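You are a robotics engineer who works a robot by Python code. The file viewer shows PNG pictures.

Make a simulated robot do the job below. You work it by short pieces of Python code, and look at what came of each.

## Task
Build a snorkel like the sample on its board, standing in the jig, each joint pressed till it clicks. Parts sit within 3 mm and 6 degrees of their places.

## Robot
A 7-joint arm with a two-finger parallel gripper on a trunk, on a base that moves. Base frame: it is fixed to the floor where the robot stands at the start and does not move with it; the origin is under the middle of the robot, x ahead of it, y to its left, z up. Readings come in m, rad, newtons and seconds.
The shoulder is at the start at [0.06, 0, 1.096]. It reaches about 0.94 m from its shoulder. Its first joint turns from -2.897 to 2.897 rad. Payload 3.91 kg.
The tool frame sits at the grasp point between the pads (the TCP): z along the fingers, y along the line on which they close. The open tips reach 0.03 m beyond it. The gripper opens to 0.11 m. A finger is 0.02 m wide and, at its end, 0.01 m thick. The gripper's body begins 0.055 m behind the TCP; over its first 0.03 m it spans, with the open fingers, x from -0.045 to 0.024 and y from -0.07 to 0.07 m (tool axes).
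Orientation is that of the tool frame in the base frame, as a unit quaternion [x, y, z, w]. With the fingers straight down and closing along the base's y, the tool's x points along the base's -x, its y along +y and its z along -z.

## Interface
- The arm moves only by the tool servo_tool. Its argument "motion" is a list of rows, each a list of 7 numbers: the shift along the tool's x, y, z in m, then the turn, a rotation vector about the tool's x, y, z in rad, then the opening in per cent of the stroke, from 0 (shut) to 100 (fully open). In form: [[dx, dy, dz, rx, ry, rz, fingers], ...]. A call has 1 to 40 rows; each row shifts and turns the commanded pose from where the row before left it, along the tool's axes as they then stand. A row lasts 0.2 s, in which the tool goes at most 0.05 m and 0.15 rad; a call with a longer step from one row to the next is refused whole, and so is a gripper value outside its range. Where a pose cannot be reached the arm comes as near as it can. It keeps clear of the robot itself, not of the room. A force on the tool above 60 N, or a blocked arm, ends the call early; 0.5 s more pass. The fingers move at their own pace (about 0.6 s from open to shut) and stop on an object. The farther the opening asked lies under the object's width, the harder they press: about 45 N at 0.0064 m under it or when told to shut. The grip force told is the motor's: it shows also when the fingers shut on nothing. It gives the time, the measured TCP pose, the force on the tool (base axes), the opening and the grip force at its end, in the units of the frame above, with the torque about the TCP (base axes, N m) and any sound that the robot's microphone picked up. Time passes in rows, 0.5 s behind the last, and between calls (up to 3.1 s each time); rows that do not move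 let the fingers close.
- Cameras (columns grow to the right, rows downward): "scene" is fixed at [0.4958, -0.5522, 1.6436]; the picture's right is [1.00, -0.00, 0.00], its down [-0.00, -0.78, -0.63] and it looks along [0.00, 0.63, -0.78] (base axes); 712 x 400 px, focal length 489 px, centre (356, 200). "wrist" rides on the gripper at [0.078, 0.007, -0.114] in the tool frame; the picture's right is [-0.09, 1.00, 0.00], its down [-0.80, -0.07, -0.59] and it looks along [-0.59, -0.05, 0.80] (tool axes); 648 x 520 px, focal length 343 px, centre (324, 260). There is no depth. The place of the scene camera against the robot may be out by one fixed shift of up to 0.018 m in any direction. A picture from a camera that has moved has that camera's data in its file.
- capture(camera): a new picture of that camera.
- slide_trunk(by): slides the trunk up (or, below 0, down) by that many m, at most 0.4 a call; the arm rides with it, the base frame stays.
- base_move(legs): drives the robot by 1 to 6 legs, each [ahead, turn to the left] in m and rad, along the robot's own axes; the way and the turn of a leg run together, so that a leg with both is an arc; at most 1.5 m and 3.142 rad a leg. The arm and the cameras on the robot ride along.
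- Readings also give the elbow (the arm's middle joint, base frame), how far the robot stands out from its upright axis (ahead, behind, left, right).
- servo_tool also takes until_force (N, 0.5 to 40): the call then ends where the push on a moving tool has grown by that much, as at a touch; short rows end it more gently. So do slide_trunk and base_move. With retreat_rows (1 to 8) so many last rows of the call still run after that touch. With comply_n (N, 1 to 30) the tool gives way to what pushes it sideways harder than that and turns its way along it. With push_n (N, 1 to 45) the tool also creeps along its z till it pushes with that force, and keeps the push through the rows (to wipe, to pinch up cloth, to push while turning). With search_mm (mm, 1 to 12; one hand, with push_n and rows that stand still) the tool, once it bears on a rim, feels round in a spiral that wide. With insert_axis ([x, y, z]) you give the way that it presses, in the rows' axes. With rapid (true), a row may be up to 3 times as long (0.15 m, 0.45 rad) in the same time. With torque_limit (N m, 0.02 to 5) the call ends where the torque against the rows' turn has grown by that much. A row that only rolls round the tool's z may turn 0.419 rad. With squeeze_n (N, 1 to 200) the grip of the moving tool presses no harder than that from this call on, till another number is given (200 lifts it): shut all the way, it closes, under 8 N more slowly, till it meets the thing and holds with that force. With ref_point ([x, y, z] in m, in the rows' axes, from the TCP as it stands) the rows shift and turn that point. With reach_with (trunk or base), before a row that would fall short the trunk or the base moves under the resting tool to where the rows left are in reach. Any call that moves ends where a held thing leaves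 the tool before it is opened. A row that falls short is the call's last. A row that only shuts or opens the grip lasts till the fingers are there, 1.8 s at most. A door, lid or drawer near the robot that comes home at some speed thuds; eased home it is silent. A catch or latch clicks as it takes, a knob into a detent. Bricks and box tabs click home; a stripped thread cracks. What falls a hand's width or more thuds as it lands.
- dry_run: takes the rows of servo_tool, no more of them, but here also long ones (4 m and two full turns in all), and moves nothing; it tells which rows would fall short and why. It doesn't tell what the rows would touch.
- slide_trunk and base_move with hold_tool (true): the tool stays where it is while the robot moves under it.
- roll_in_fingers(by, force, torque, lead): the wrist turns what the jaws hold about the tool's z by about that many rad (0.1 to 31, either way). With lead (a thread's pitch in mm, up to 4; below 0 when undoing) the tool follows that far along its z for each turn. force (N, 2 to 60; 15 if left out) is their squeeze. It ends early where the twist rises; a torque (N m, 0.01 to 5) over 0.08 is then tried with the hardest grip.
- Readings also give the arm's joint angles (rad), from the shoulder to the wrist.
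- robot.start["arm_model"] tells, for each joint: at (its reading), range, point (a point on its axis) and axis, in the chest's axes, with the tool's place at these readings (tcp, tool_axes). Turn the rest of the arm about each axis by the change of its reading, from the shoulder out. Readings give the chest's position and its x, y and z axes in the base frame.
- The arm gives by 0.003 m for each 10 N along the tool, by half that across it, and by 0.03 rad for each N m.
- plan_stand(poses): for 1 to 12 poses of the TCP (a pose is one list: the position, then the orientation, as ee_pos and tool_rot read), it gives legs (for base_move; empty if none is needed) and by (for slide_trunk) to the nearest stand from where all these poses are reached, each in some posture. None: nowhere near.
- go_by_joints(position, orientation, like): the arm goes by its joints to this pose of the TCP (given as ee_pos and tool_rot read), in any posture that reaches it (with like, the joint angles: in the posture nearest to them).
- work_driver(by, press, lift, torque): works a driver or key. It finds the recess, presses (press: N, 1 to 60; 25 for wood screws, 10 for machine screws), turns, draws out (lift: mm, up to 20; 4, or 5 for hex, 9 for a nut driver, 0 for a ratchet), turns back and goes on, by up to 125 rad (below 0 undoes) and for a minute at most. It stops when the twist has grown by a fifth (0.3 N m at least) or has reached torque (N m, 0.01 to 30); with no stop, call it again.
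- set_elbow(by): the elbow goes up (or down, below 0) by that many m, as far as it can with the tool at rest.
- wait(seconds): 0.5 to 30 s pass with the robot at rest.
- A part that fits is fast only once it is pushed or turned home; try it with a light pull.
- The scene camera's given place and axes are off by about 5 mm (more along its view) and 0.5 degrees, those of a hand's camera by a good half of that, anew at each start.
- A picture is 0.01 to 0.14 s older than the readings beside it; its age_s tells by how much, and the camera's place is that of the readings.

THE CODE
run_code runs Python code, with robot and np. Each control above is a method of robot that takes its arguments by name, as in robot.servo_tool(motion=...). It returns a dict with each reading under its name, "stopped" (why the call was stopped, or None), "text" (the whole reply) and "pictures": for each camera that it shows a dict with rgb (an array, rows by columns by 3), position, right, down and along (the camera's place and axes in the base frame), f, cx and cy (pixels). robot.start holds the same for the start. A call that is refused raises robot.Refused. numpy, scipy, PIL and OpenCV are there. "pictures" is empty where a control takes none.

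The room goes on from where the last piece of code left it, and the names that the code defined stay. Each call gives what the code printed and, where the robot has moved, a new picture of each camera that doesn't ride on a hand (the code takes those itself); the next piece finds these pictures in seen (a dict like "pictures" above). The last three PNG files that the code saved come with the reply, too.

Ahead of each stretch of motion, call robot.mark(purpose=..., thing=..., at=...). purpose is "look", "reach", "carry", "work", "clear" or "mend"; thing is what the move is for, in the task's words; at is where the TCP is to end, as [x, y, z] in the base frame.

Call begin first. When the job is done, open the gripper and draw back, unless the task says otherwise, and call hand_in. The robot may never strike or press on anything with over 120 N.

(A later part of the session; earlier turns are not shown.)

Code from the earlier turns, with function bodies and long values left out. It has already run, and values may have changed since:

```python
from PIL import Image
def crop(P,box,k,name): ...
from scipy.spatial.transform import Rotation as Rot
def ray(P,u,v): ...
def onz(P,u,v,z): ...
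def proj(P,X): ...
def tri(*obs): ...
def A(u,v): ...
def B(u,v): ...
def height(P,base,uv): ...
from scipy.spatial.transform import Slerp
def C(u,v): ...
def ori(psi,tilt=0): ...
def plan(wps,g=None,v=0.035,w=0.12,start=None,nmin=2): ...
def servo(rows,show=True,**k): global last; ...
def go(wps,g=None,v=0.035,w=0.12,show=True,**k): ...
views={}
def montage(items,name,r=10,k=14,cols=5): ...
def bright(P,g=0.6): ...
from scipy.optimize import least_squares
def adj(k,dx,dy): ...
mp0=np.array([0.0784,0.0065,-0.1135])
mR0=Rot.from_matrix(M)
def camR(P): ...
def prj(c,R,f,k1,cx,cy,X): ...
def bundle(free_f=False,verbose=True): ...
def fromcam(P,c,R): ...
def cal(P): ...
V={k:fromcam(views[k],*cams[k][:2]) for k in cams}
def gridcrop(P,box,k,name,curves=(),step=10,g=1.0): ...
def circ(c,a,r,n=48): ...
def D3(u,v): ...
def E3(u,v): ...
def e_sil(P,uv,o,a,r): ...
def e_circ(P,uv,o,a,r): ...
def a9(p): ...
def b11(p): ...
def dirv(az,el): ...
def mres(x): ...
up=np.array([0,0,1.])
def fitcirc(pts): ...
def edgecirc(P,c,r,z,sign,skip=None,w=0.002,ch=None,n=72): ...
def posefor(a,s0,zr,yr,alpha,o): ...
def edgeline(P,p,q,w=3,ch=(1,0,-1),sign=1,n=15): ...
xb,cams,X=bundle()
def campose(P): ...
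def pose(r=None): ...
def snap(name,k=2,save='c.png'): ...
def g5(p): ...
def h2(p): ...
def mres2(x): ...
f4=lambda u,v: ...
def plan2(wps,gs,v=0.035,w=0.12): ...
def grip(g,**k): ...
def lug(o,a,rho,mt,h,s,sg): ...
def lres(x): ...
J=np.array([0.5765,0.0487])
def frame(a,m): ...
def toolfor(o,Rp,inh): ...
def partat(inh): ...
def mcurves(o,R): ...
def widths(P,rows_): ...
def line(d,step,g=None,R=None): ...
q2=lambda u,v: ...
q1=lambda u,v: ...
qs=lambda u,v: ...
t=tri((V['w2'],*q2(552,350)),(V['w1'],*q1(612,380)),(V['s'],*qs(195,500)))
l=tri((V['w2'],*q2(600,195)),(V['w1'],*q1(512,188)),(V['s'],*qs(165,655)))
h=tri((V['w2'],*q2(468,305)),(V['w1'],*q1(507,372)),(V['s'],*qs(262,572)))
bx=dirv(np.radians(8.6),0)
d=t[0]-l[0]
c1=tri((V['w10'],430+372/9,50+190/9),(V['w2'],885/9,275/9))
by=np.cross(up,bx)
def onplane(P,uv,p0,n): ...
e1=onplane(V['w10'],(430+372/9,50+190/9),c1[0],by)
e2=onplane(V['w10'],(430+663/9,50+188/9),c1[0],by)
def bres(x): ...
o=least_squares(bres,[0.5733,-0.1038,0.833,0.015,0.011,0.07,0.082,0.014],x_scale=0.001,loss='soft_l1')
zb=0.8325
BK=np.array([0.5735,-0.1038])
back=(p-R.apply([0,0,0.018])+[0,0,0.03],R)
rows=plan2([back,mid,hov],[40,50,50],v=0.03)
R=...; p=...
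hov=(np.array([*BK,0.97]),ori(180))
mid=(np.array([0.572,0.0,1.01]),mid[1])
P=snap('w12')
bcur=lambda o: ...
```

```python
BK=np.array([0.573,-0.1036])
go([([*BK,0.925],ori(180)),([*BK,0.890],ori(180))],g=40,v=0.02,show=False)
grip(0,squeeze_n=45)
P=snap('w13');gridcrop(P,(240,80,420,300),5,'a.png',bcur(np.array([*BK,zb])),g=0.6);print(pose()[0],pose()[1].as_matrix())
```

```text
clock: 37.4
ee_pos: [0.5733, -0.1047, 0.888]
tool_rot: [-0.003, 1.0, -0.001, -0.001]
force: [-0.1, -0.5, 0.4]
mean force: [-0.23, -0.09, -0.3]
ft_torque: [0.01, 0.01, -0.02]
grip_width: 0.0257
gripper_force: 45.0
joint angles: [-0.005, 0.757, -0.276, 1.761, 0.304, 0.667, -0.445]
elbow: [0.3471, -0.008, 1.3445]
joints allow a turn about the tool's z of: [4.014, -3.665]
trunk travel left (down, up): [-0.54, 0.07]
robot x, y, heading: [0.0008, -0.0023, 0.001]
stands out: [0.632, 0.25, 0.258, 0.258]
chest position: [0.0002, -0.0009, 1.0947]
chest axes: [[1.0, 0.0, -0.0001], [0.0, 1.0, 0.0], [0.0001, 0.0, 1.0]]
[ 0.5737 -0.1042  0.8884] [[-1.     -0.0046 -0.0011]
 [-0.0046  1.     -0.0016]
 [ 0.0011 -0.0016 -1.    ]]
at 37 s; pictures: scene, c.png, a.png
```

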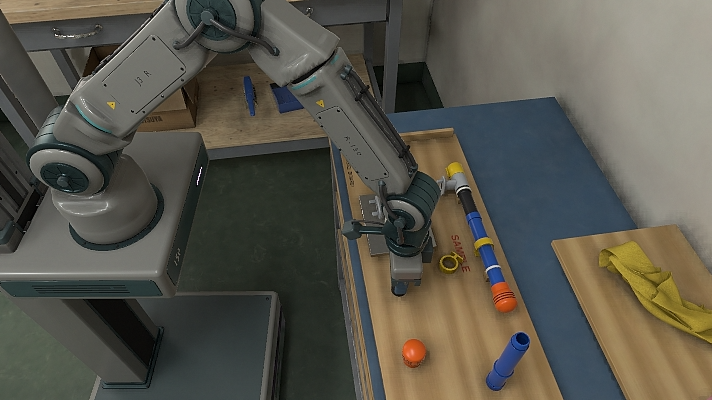

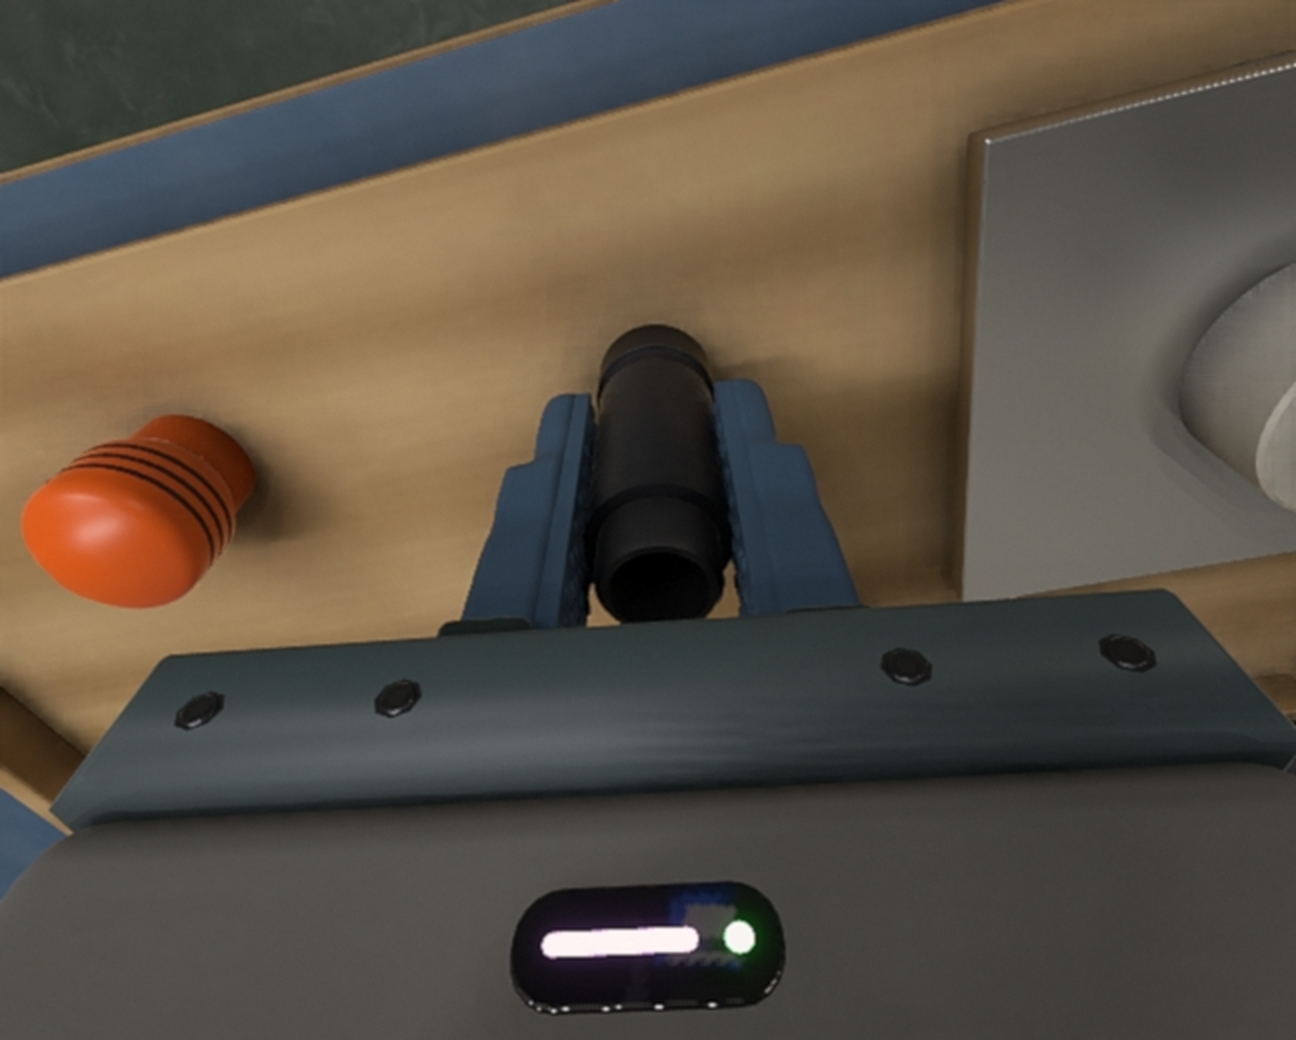

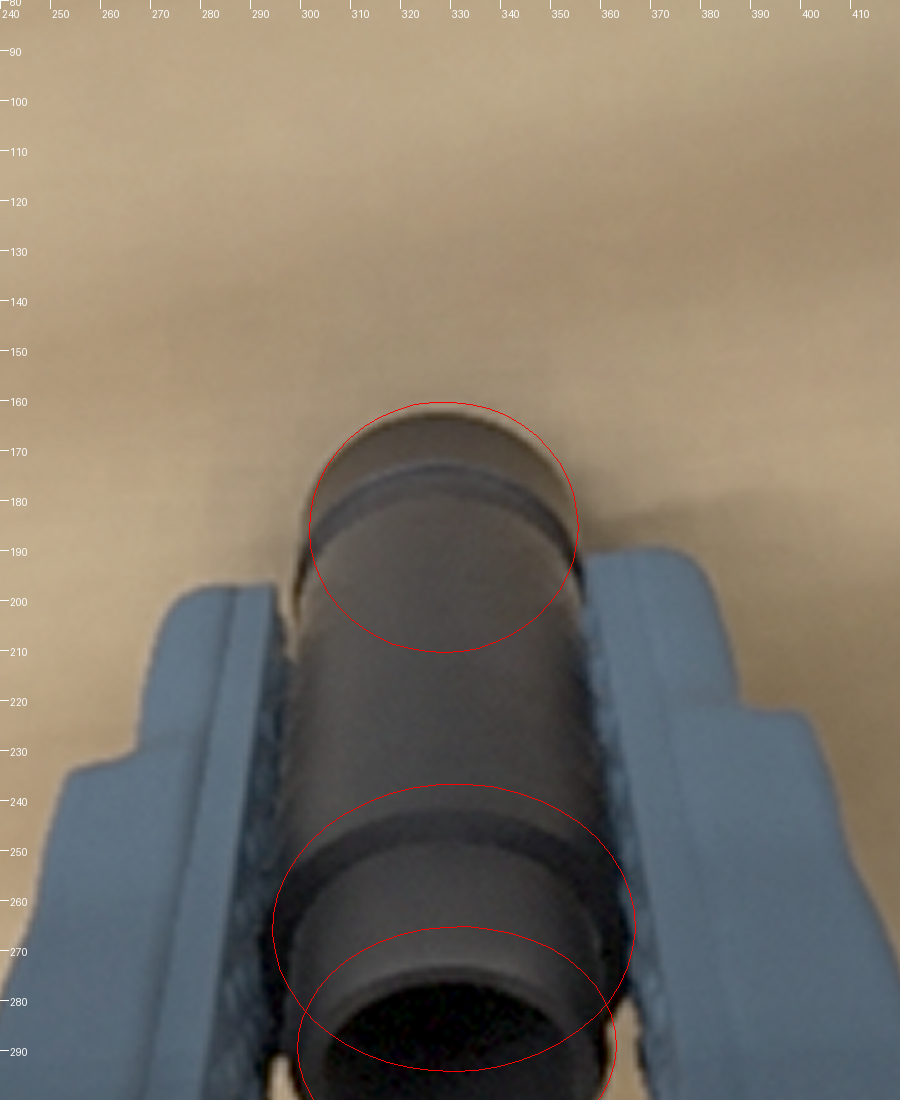

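```python
gridcrop(V['w13'],(285,150,375,320),7,'a.png',g=0.45);gridcrop(V['w12'],(540,110,648,220),9,'b.png',[circ([*J,0.8445+0.0653],up,0.015),circ([*J,0.8445+0.077],up,0.011),circ([*J,0.872],up,0.026)],g=0.7)
for k,uv in(('w12',(432,50.3)),('w13',(493.5,70.5))): print(k,proj(V[k],X['SW']),uv,onz(V[k],*uv,0.8433))
montage([('12',V['w12'],*proj(V['w12'],X['SW'])),('13',V['w13'],*proj(V['w13'],X['SW']))],'c.png',r=12,k=14,cols=2)
```

```text
w12 [430.2138  51.4726] (432, 50.3) [ 0.5227 -0.034   0.8433]
w13 [490.0035  68.7988] (493.5, 70.5) [ 0.524  -0.0336  0.8433]
at 37 s; pictures: a.png, b.png, c.png
```

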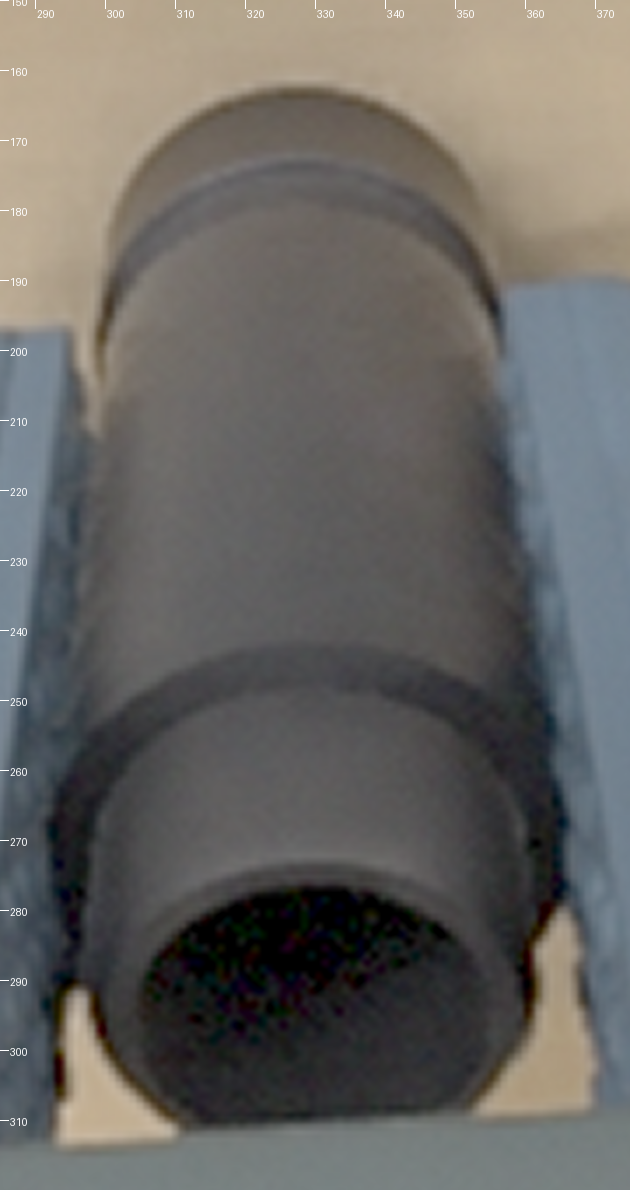

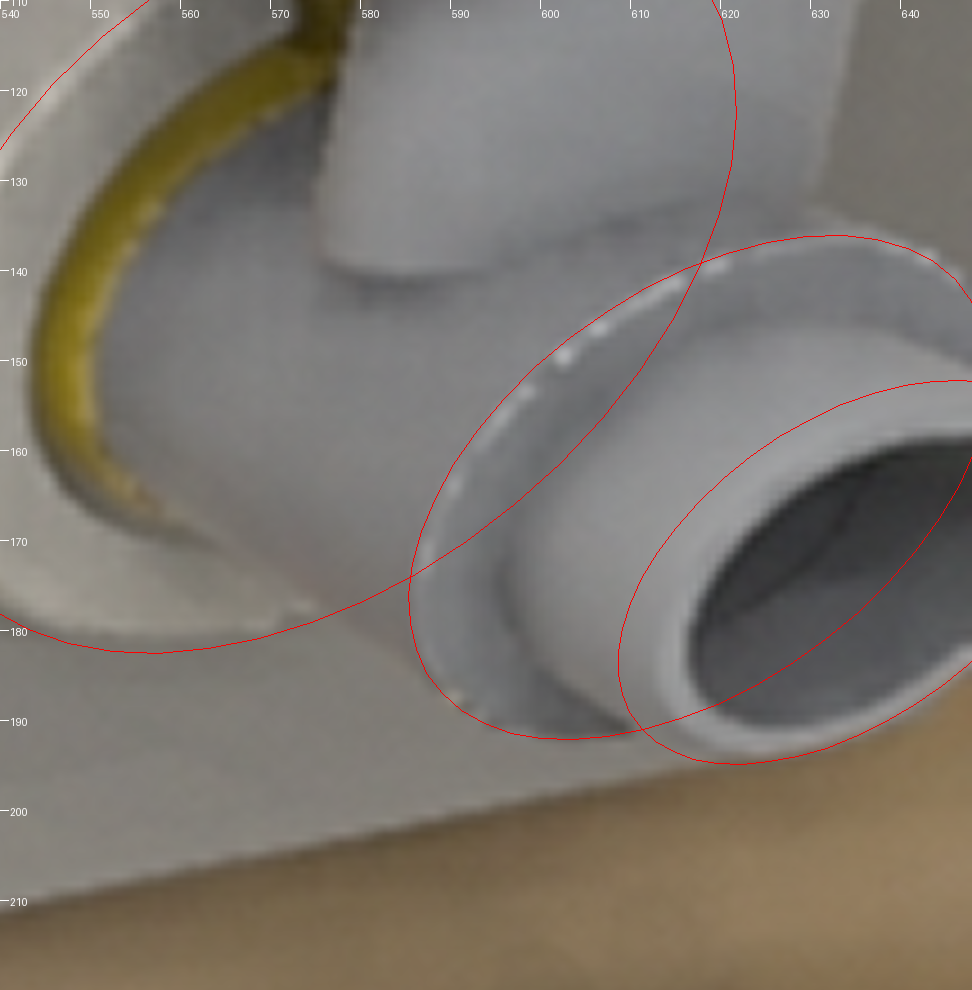

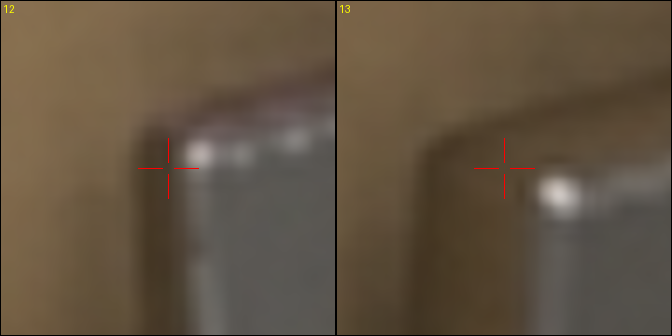

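```python
def toolcam(P):
    return cal(fromcam(P,mp0,mR0))
TC=toolcam(views['w13'])
def bres2(x):
    o=x[:3];a=np.array([x[3],x[4],-1]);a/=np.linalg.norm(a);H1,H,rbore=x[5:8];f=lambda u,v:(285+u/7,150+v/7);r=[]
    r+=[e_circ(TC,f(*p),o,a,0.014) for p in[(300,87),(190,120),(400,113)]]+[e_circ(TC,f(*p),o+a*H1,a,0.013) for p in[(310,645),(150,695),(470,685)]]+[e_circ(TC,f(315,688),o+a*H1,a,0.0107)]
    r+=[e_circ(TC,f(*p),o+a*H,a,rbore) for p in[(320,885),(140,1020),(492,1010),(200,925),(440,925)]]
    o2=np.array([x[8],x[9],zb]);f=lambda u,v:(240+u/6,80+v/6);P=V['w12']
    r+=[e_circ(P,f(*p),o2+up*H,up,rbore) for p in[(417,660),(605,655),(510,572),(510,735)]]+[e_circ(P,f(505,241),o2,up,0.014)]+[e_circ(P,f(*p),o2+up*H1,up,0.013) for p in[(505,468),(362,600),(654,595)]]
    r+=[(H-0.0816)/0.0005,(H1-0.0695)/0.0005,(o[2]-0.056)/0.001,x[3]/0.01,x[4]/0.005]
    return np.array(r)
o=least_squares(bres2,[0,0,0.056,0,0,0.0695,0.0816,0.008,*BK],x_scale=0.001);print(o.x,o.fun.round(1))
inhB=(o.x[:3],ori(180).inv())
zM=0.8445
tgt=toolfor([*J,zM+0.077+0.008],Rot.identity(),inhB);print(tgt[0])
p,R=pose()
robot.mark(purpose='carry',thing='black tube',at=tgt[0].tolist())
go([(p+[0,0,0.04],R),([0.575,-0.05,0.99],ori(180)),(tgt[0]+[0,-0.015,0.014],ori(180)),tgt],v=0.025)
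P=snap('w14');ob,_=partat(inhB);print(ob)
gridcrop(P,(270,100,390,230),9,'a.png',[circ([*J,zM+0.0653],up,0.015),circ([*J,zM+0.077],up,0.011),(circ(ob,up,0.014),'lime')],g=0.6)
```

```text
[-0.0001  0.0001  0.0553 -0.0063 -0.0002  0.0696  0.0818  0.0081  0.5729 -0.1034] [ 0.1  0.1  0.2  0.2  0.1  0.3  0.3  0.1  0.7  0.4  0.5  0.2  0.1  0.4  0.4  1.   0.3  0.8  1.   0.7  0.3  0.3 -0.7 -0.6 -0. ]
[0.5764 0.0486 0.9848]
clock: 40.2
ee_pos: [0.5752, 0.0473, 0.9837]
tool_rot: [0.002, 1.0, 0.003, 0.0]
force: [0.1, -0.1, 0.2]
ft_torque: [0.01, -0.04, 0.01]
grip_width: 0.0257
gripper_force: 45.0
joint angles: [-0.326, 0.579, -0.316, 1.751, 0.236, 0.846, -0.093]
elbow: [0.2875, 0.0678, 1.3927]
joints allow a turn about the tool's z of: [3.665, -3.84]
trunk travel left (down, up): [-0.54, 0.07]
robot x, y, heading: [0.0008, -0.0023, 0.001]
stands out: [0.625, 0.25, 0.258, 0.258]
chest position: [0.0003, -0.0008, 1.0955]
chest axes: [[1.0, 0.0, -0.0002], [0.0, 1.0, -0.0002], [0.0002, 0.0002, 1.0]]
[0.5762 0.0482 0.9292]
at 40 s; pictures: scene, c.png, a.png
```

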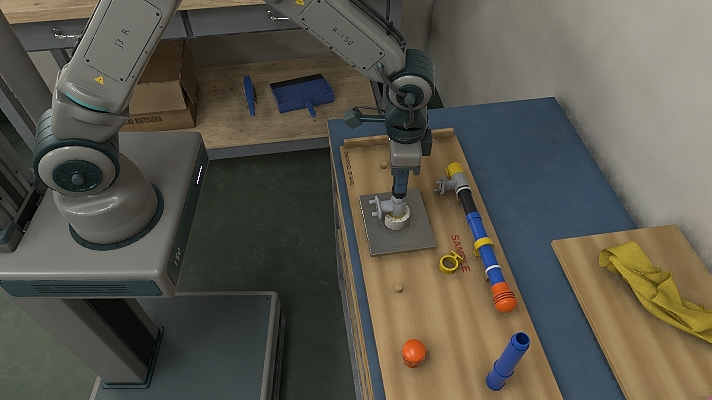

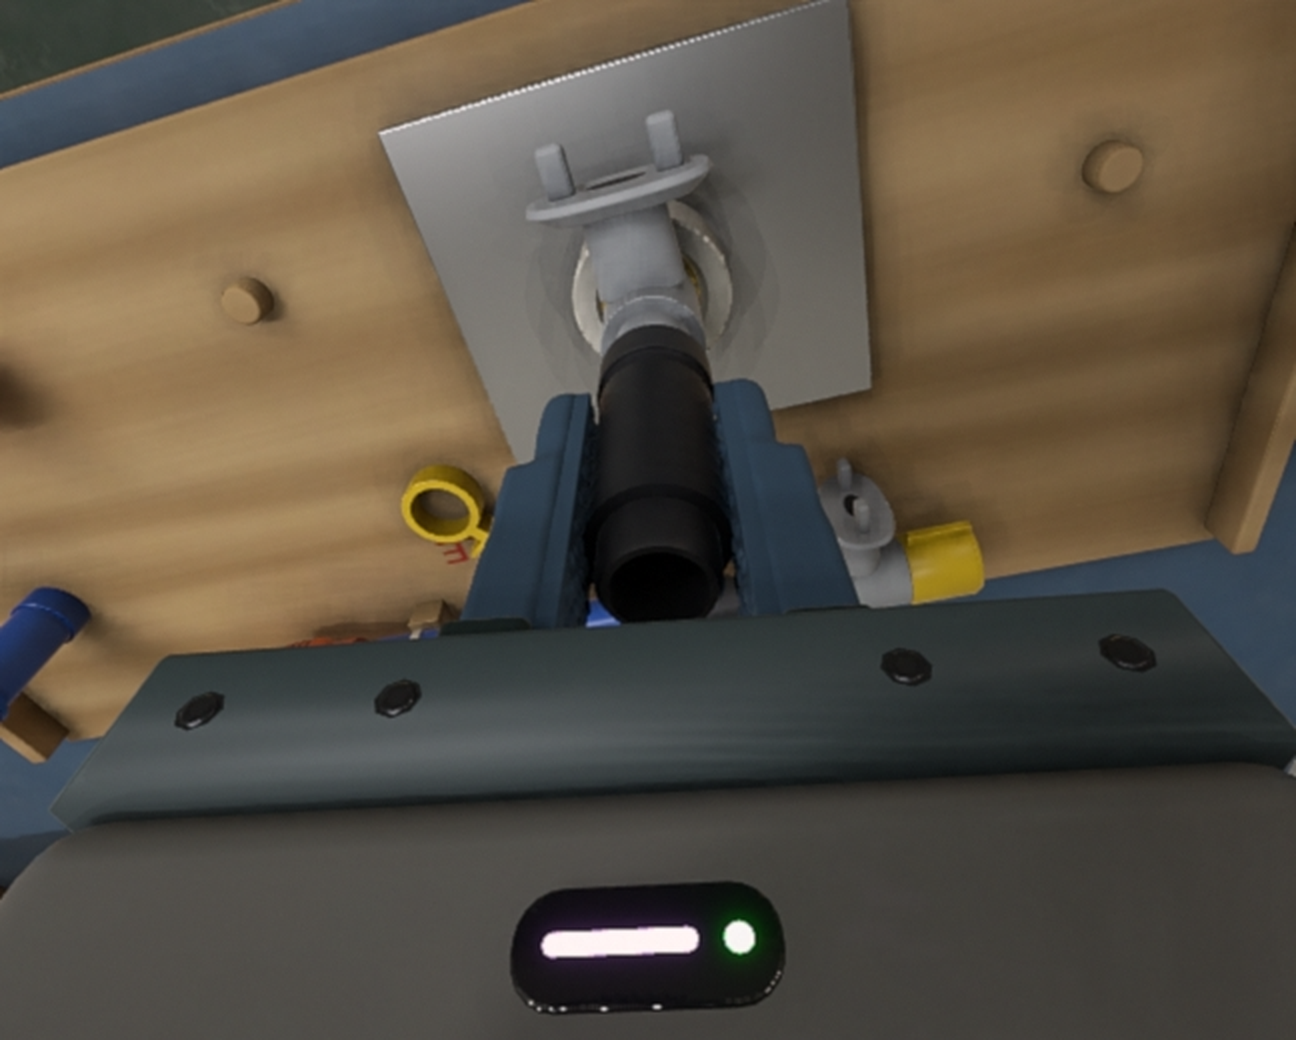

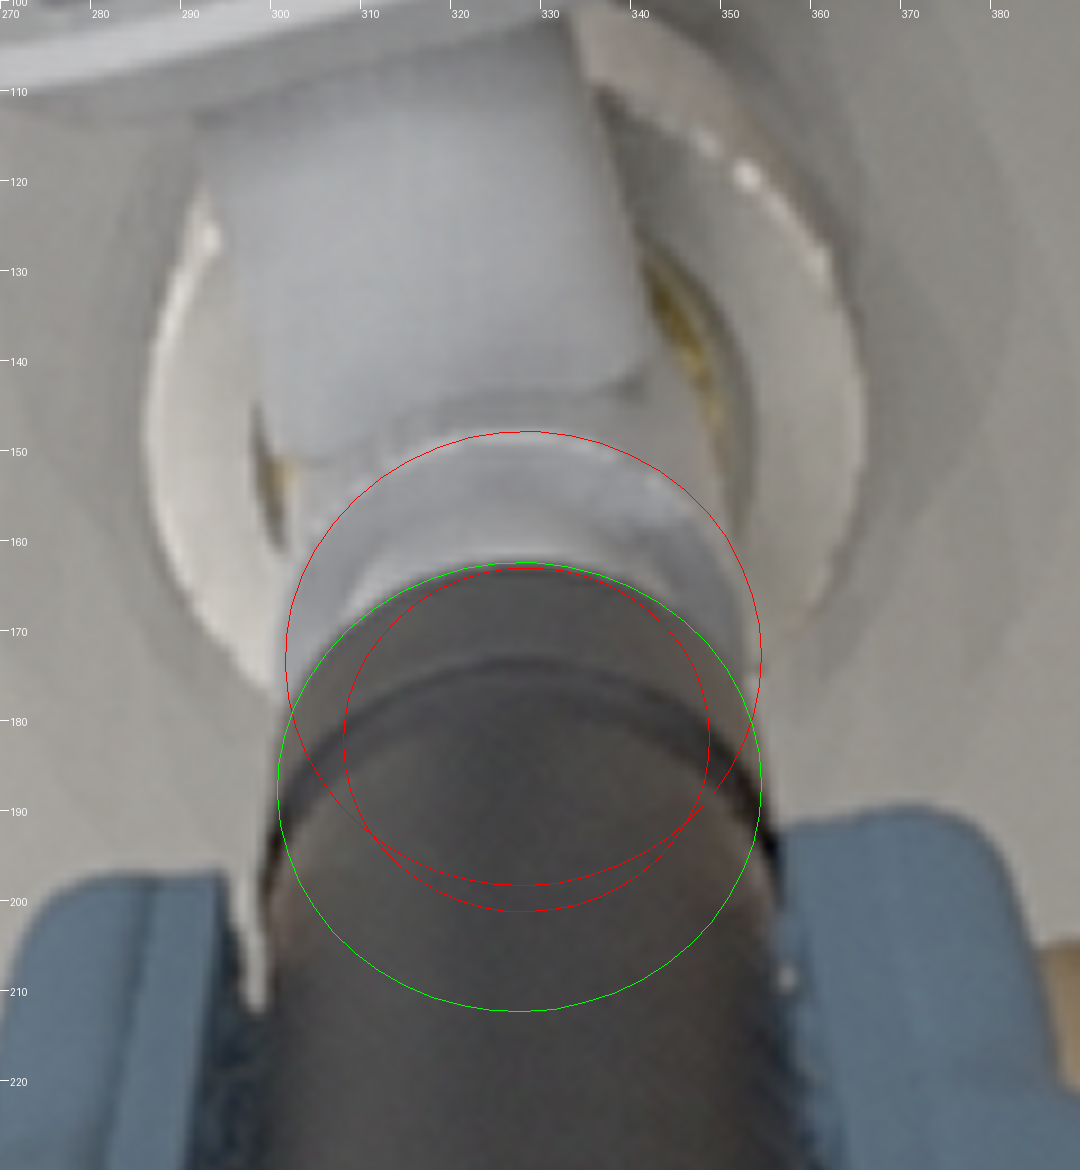

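```python
p,R=pose()
robot.mark(purpose='work',thing='black tube',at=(p-[0,0,0.0195]).tolist())
r=go([(p+[0.0003,-0.0002,-0.024],ori(180))],v=0.003,until_force=8)
P=snap('w15');ob,_=partat(inhB);print(ob,ob[2]-zM-0.0653)
gridcrop(P,(270,100,390,230),9,'a.png',[circ([*J,zM+0.0653],up,0.015),(circ(ob,up,0.014),'lime')],g=0.6)
```

```text
clock: 43.0
ee_pos: [0.577, 0.0491, 0.9665]
tool_rot: [0.003, 1.0, -0.001, 0.001]
force: [-0.4, -0.4, 0.2]
ft_torque: [0.02, 0.06, 0.0]
grip_width: 0.0257
gripper_force: 45.1
joint angles: [-0.323, 0.611, -0.307, 1.759, 0.239, 0.808, -0.093]
elbow: [0.2978, 0.067, 1.3864]
joints allow a turn about the tool's z of: [3.665, -3.84]
trunk travel left (down, up): [-0.541, 0.069]
robot x, y, heading: [0.0008, -0.0023, 0.001]
stands out: [0.626, 0.25, 0.258, 0.258]
chest position: [0.0002, -0.0009, 1.0954]
chest axes: [[1.0, 0.0, 0.0], [0.0, 1.0, -0.0001], [0.0, 0.0001, 1.0]]
heard: snap
stopped in row 11: the force on the tool changed by as much as was asked; the commanded pose now lies on the row's line, as far along as the tool got
[0.577  0.0482 0.9104] 0.0005959084250525548
at 43 s; pictures: scene, c.png, a.png
```

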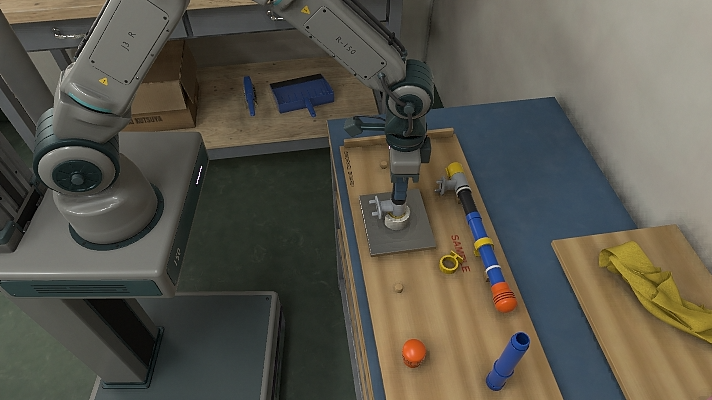

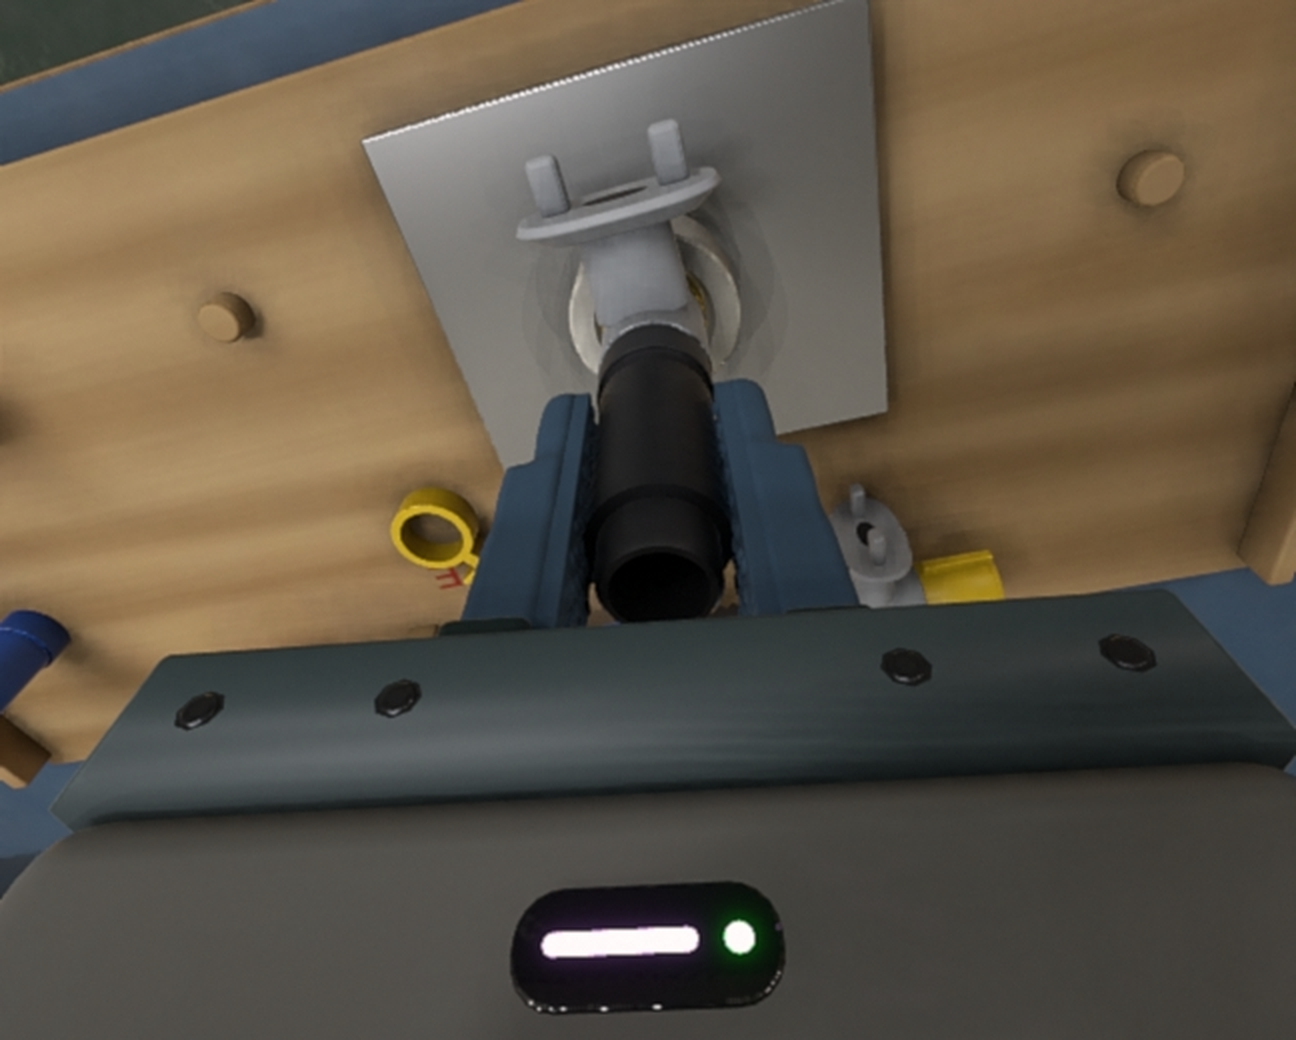

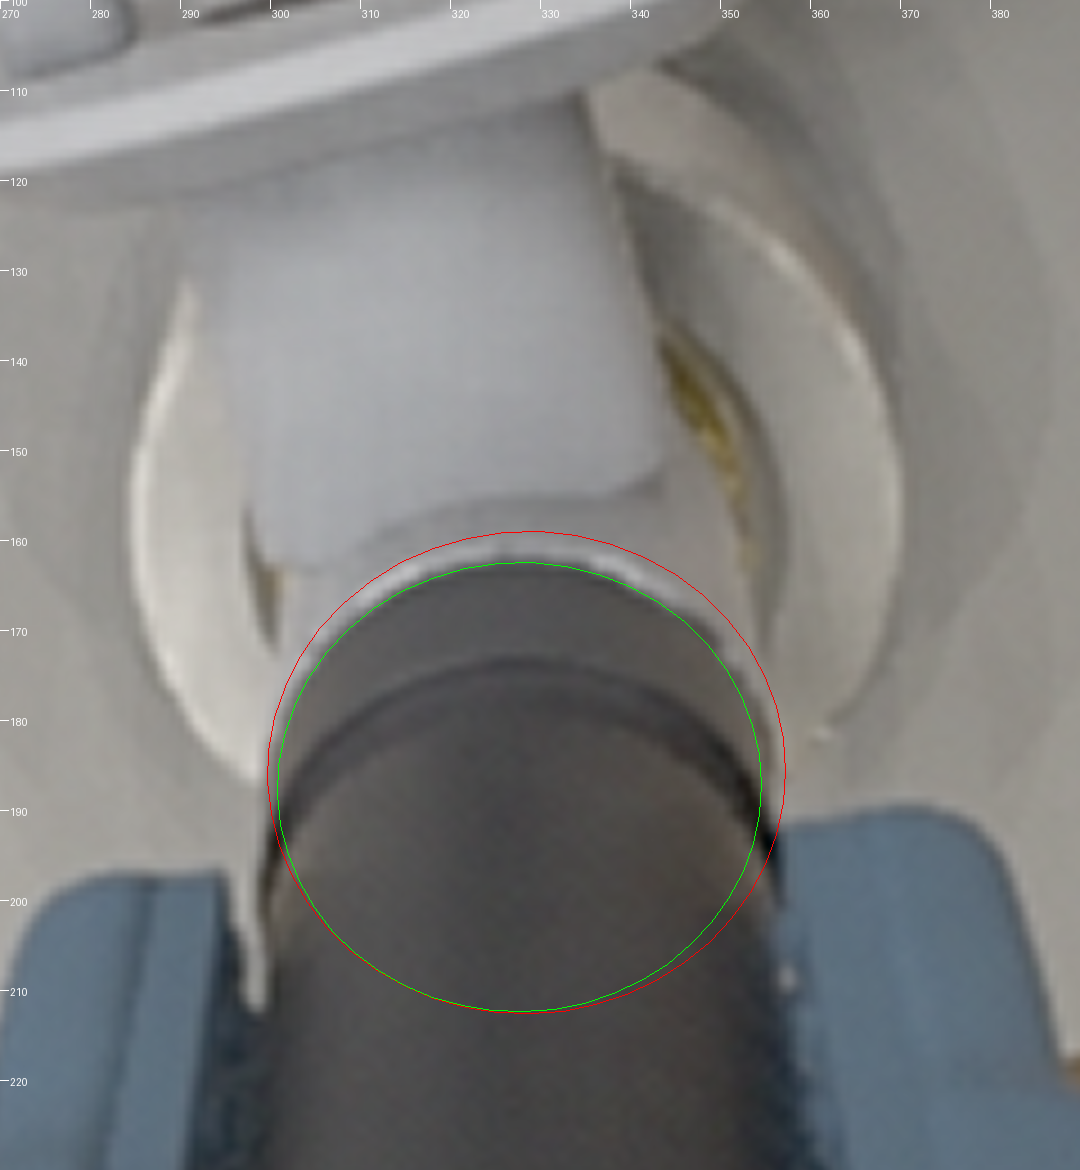

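```python
r=servo(line([0,0,-0.009],0.0015),until_force=18)
snap('w16',save=None);print(partat(inhB)[0])
r=servo(line([0,0,0.004],0.001),until_force=4)
P=snap('w17');ob,_=partat(inhB);print(ob)
a=bright(V['w16'],0.7)['rgb'];b=bright(V['w17'],0.7)['rgb']
Image.fromarray(np.concatenate([a[50:220,250:380],b[50:220,250:380]],1)).resize((260*5,170*5),Image.BICUBIC).save('a.png')
```

```text
clock: 44.9
ee_pos: [0.577, 0.0489, 0.9665]
tool_rot: [-0.002, 1.0, -0.001, 0.0]
force: [-1.0, 1.5, 2.9]
ft_torque: [0.02, 0.06, -0.02]
grip_width: 0.0257
gripper_force: 44.7
joint angles: [-0.319, 0.611, -0.304, 1.759, 0.237, 0.808, -0.101]
elbow: [0.2974, 0.0679, 1.3842]
joints allow a turn about the tool's z of: [3.665, -3.84]
trunk travel left (down, up): [-0.541, 0.069]
robot x, y, heading: [0.0008, -0.0023, 0.001]
stands out: [0.626, 0.25, 0.258, 0.258]
chest position: [-0.0001, -0.0009, 1.0952]
chest axes: [[1.0, -0.0001, 0.0002], [0.0001, 1.0, -0.0001], [-0.0002, 0.0001, 1.0]]
stopped in row 6: the force on the tool changed by as much as was asked; the commanded pose now lies on the row's line, as far along as the tool got
[0.5772 0.049  0.9111]
clock: 46.1
ee_pos: [0.5767, 0.0475, 0.9686]
tool_rot: [-0.002, 1.0, 0.0, -0.001]
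force: [0.8, 1.4, -1.3]
ft_torque: [0.13, 0.01, 0.03]
grip_width: 0.0257
gripper_force: 45.3
joint angles: [-0.318, 0.606, -0.304, 1.758, 0.236, 0.815, -0.101]
elbow: [0.2956, 0.0655, 1.388]
joints allow a turn about the tool's z of: [3.665, -3.84]
trunk travel left (down, up): [-0.541, 0.069]
robot x, y, heading: [0.0008, -0.0023, 0.001]
stands out: [0.626, 0.25, 0.258, 0.258]
chest position: [0.0002, -0.0008, 1.0954]
chest axes: [[1.0, 0.0001, -0.0001], [-0.0001, 1.0, -0.0002], [0.0001, 0.0002, 1.0]]
[0.5766 0.0479 0.9136]
at 46 s; pictures: scene, c.png, a.png
```

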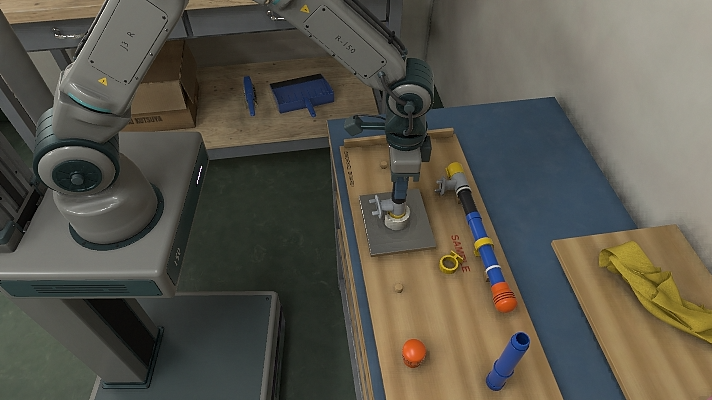

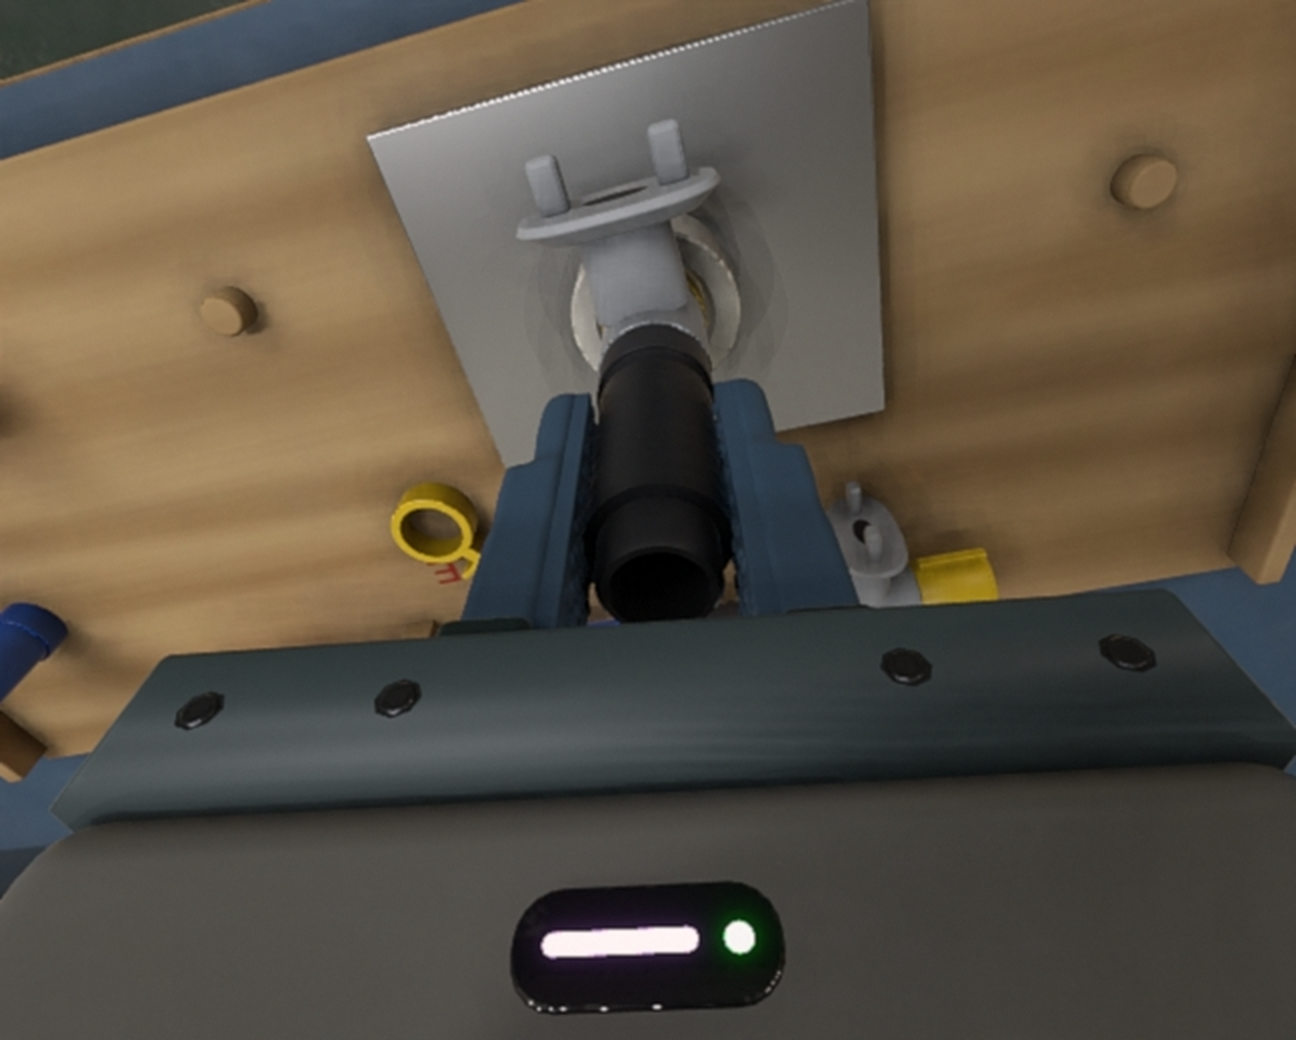

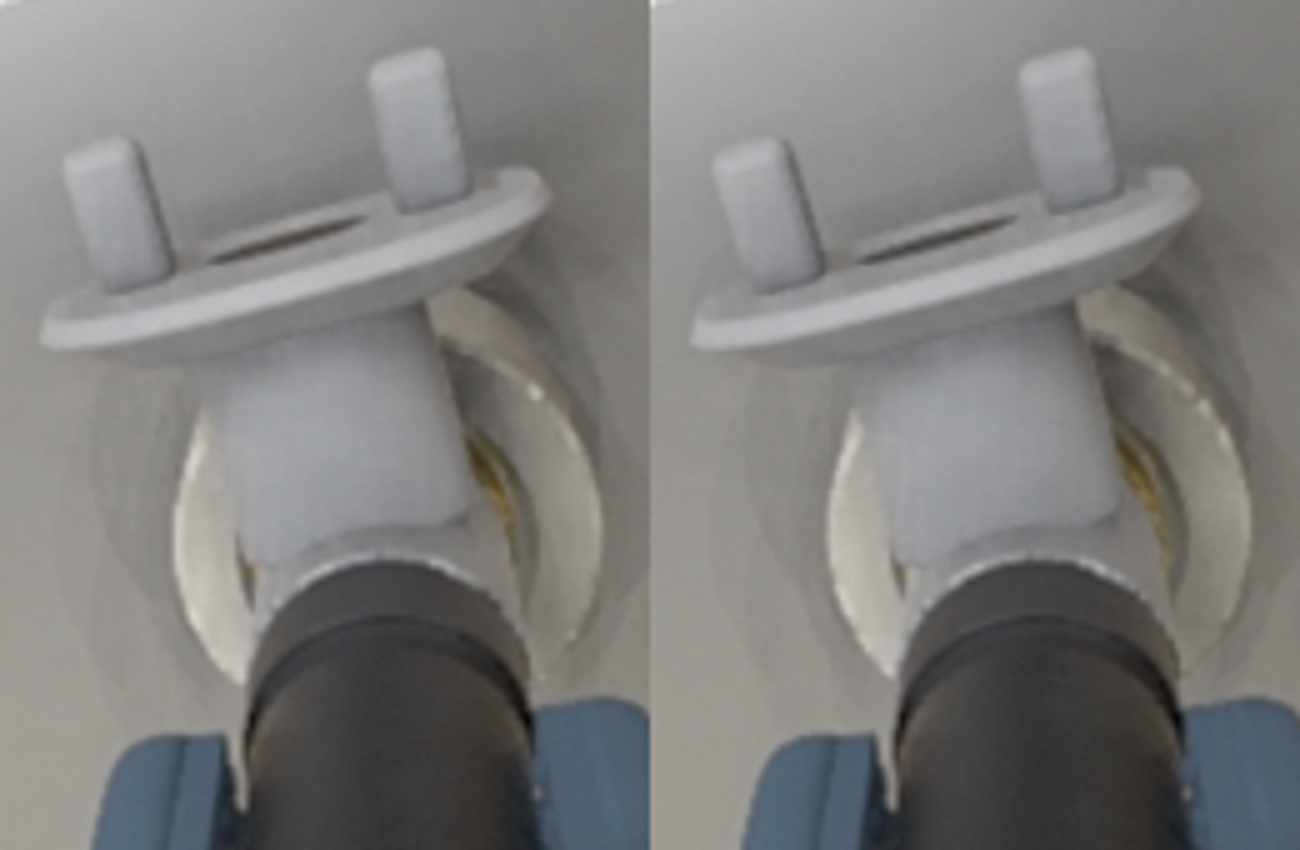

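```python
r=servo(line([0,0,-0.006],0.0015),until_force=4)
snap('w18',save=None);print(partat(inhB)[0]);p,R=pose()
BL=np.array([0.7188,-0.274])
robot.mark(purpose='clear',thing='black tube',at=(p+[0,0,0.07]).tolist())
grip(42,show=False)
rows=plan2([(p+[0,0,0.07],ori(180)),([0.63,-0.09,1.075],ori(180)),([*BL,1.055],ori(180))],[50,50,50],v=0.035)
print(robot.dry_run(motion=rows+line([0,0,-0.085],0.04,R=ori(180)))['text'])
```

```text
clock: 47.6
ee_pos: [0.5761, 0.0487, 0.9652]
tool_rot: [-0.002, 1.0, -0.001, 0.0]
force: [0.1, -0.2, -0.7]
ft_torque: [0.02, 0.04, -0.04]
grip_width: 0.0257
gripper_force: 45.0
joint angles: [-0.319, 0.611, -0.302, 1.759, 0.236, 0.808, -0.099]
elbow: [0.2989, 0.0668, 1.3871]
joints allow a turn about the tool's z of: [3.665, -3.84]
trunk travel left (down, up): [-0.541, 0.069]
robot x, y, heading: [0.0008, -0.0023, 0.001]
stands out: [0.626, 0.25, 0.258, 0.258]
chest position: [0.0001, -0.0009, 1.0954]
chest axes: [[1.0, -0.0001, 0.0], [0.0001, 1.0, -0.0001], [0.0, 0.0001, 1.0]]
stopped in row 4: the force on the tool changed by as much as was asked; the commanded pose now lies on the row's line, as far along as the tool got
[0.5771 0.048  0.9096]
every row is in reach
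at 48 s; pictures: scene
```

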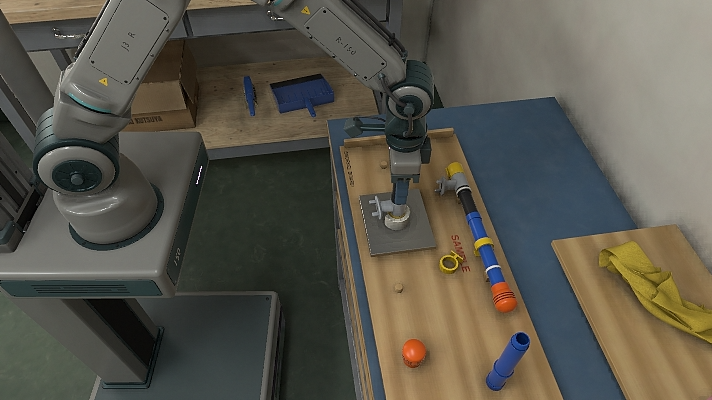

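```python
robot.mark(purpose='reach',thing='blue tube',at=[*BL.tolist(),0.972])
servo(rows)
P=snap('w19')
lcur=lambda o:[circ(o,up,0.0145),circ(o+up*0.066,up,0.0155),circ(o+up*0.159,up,0.0125),circ(o+up*0.171,up,0.0105)]
gridcrop(P,(260,70,400,230),7,'a.png',lcur(np.array([*BL,zb])),g=0.7)
```

```text
clock: 51.7
ee_pos: [0.7143, -0.2735, 1.0535]
tool_rot: [0.002, 1.0, 0.0, -0.001]
force: [-0.2, -0.5, 0.8]
ft_torque: [0.02, 0.0, -0.03]
grip_width: 0.0548
gripper_force: 0.1
joint angles: [0.332, 1.14, -0.295, 0.445, 0.265, 1.576, -0.45]
elbow: [0.3955, -0.1274, 1.2223]
joints allow a turn about the tool's z of: [3.491, -2.618]
trunk travel left (down, up): [-0.541, 0.069]
robot x, y, heading: [0.0008, -0.0023, 0.001]
stands out: [0.768, 0.25, 0.258, 0.329]
chest position: [0.0002, -0.0009, 1.0955]
chest axes: [[1.0, -0.0001, -0.0001], [0.0001, 1.0, -0.0001], [0.0001, 0.0001, 1.0]]
at 52 s; pictures: scene, c.png, a.png
```

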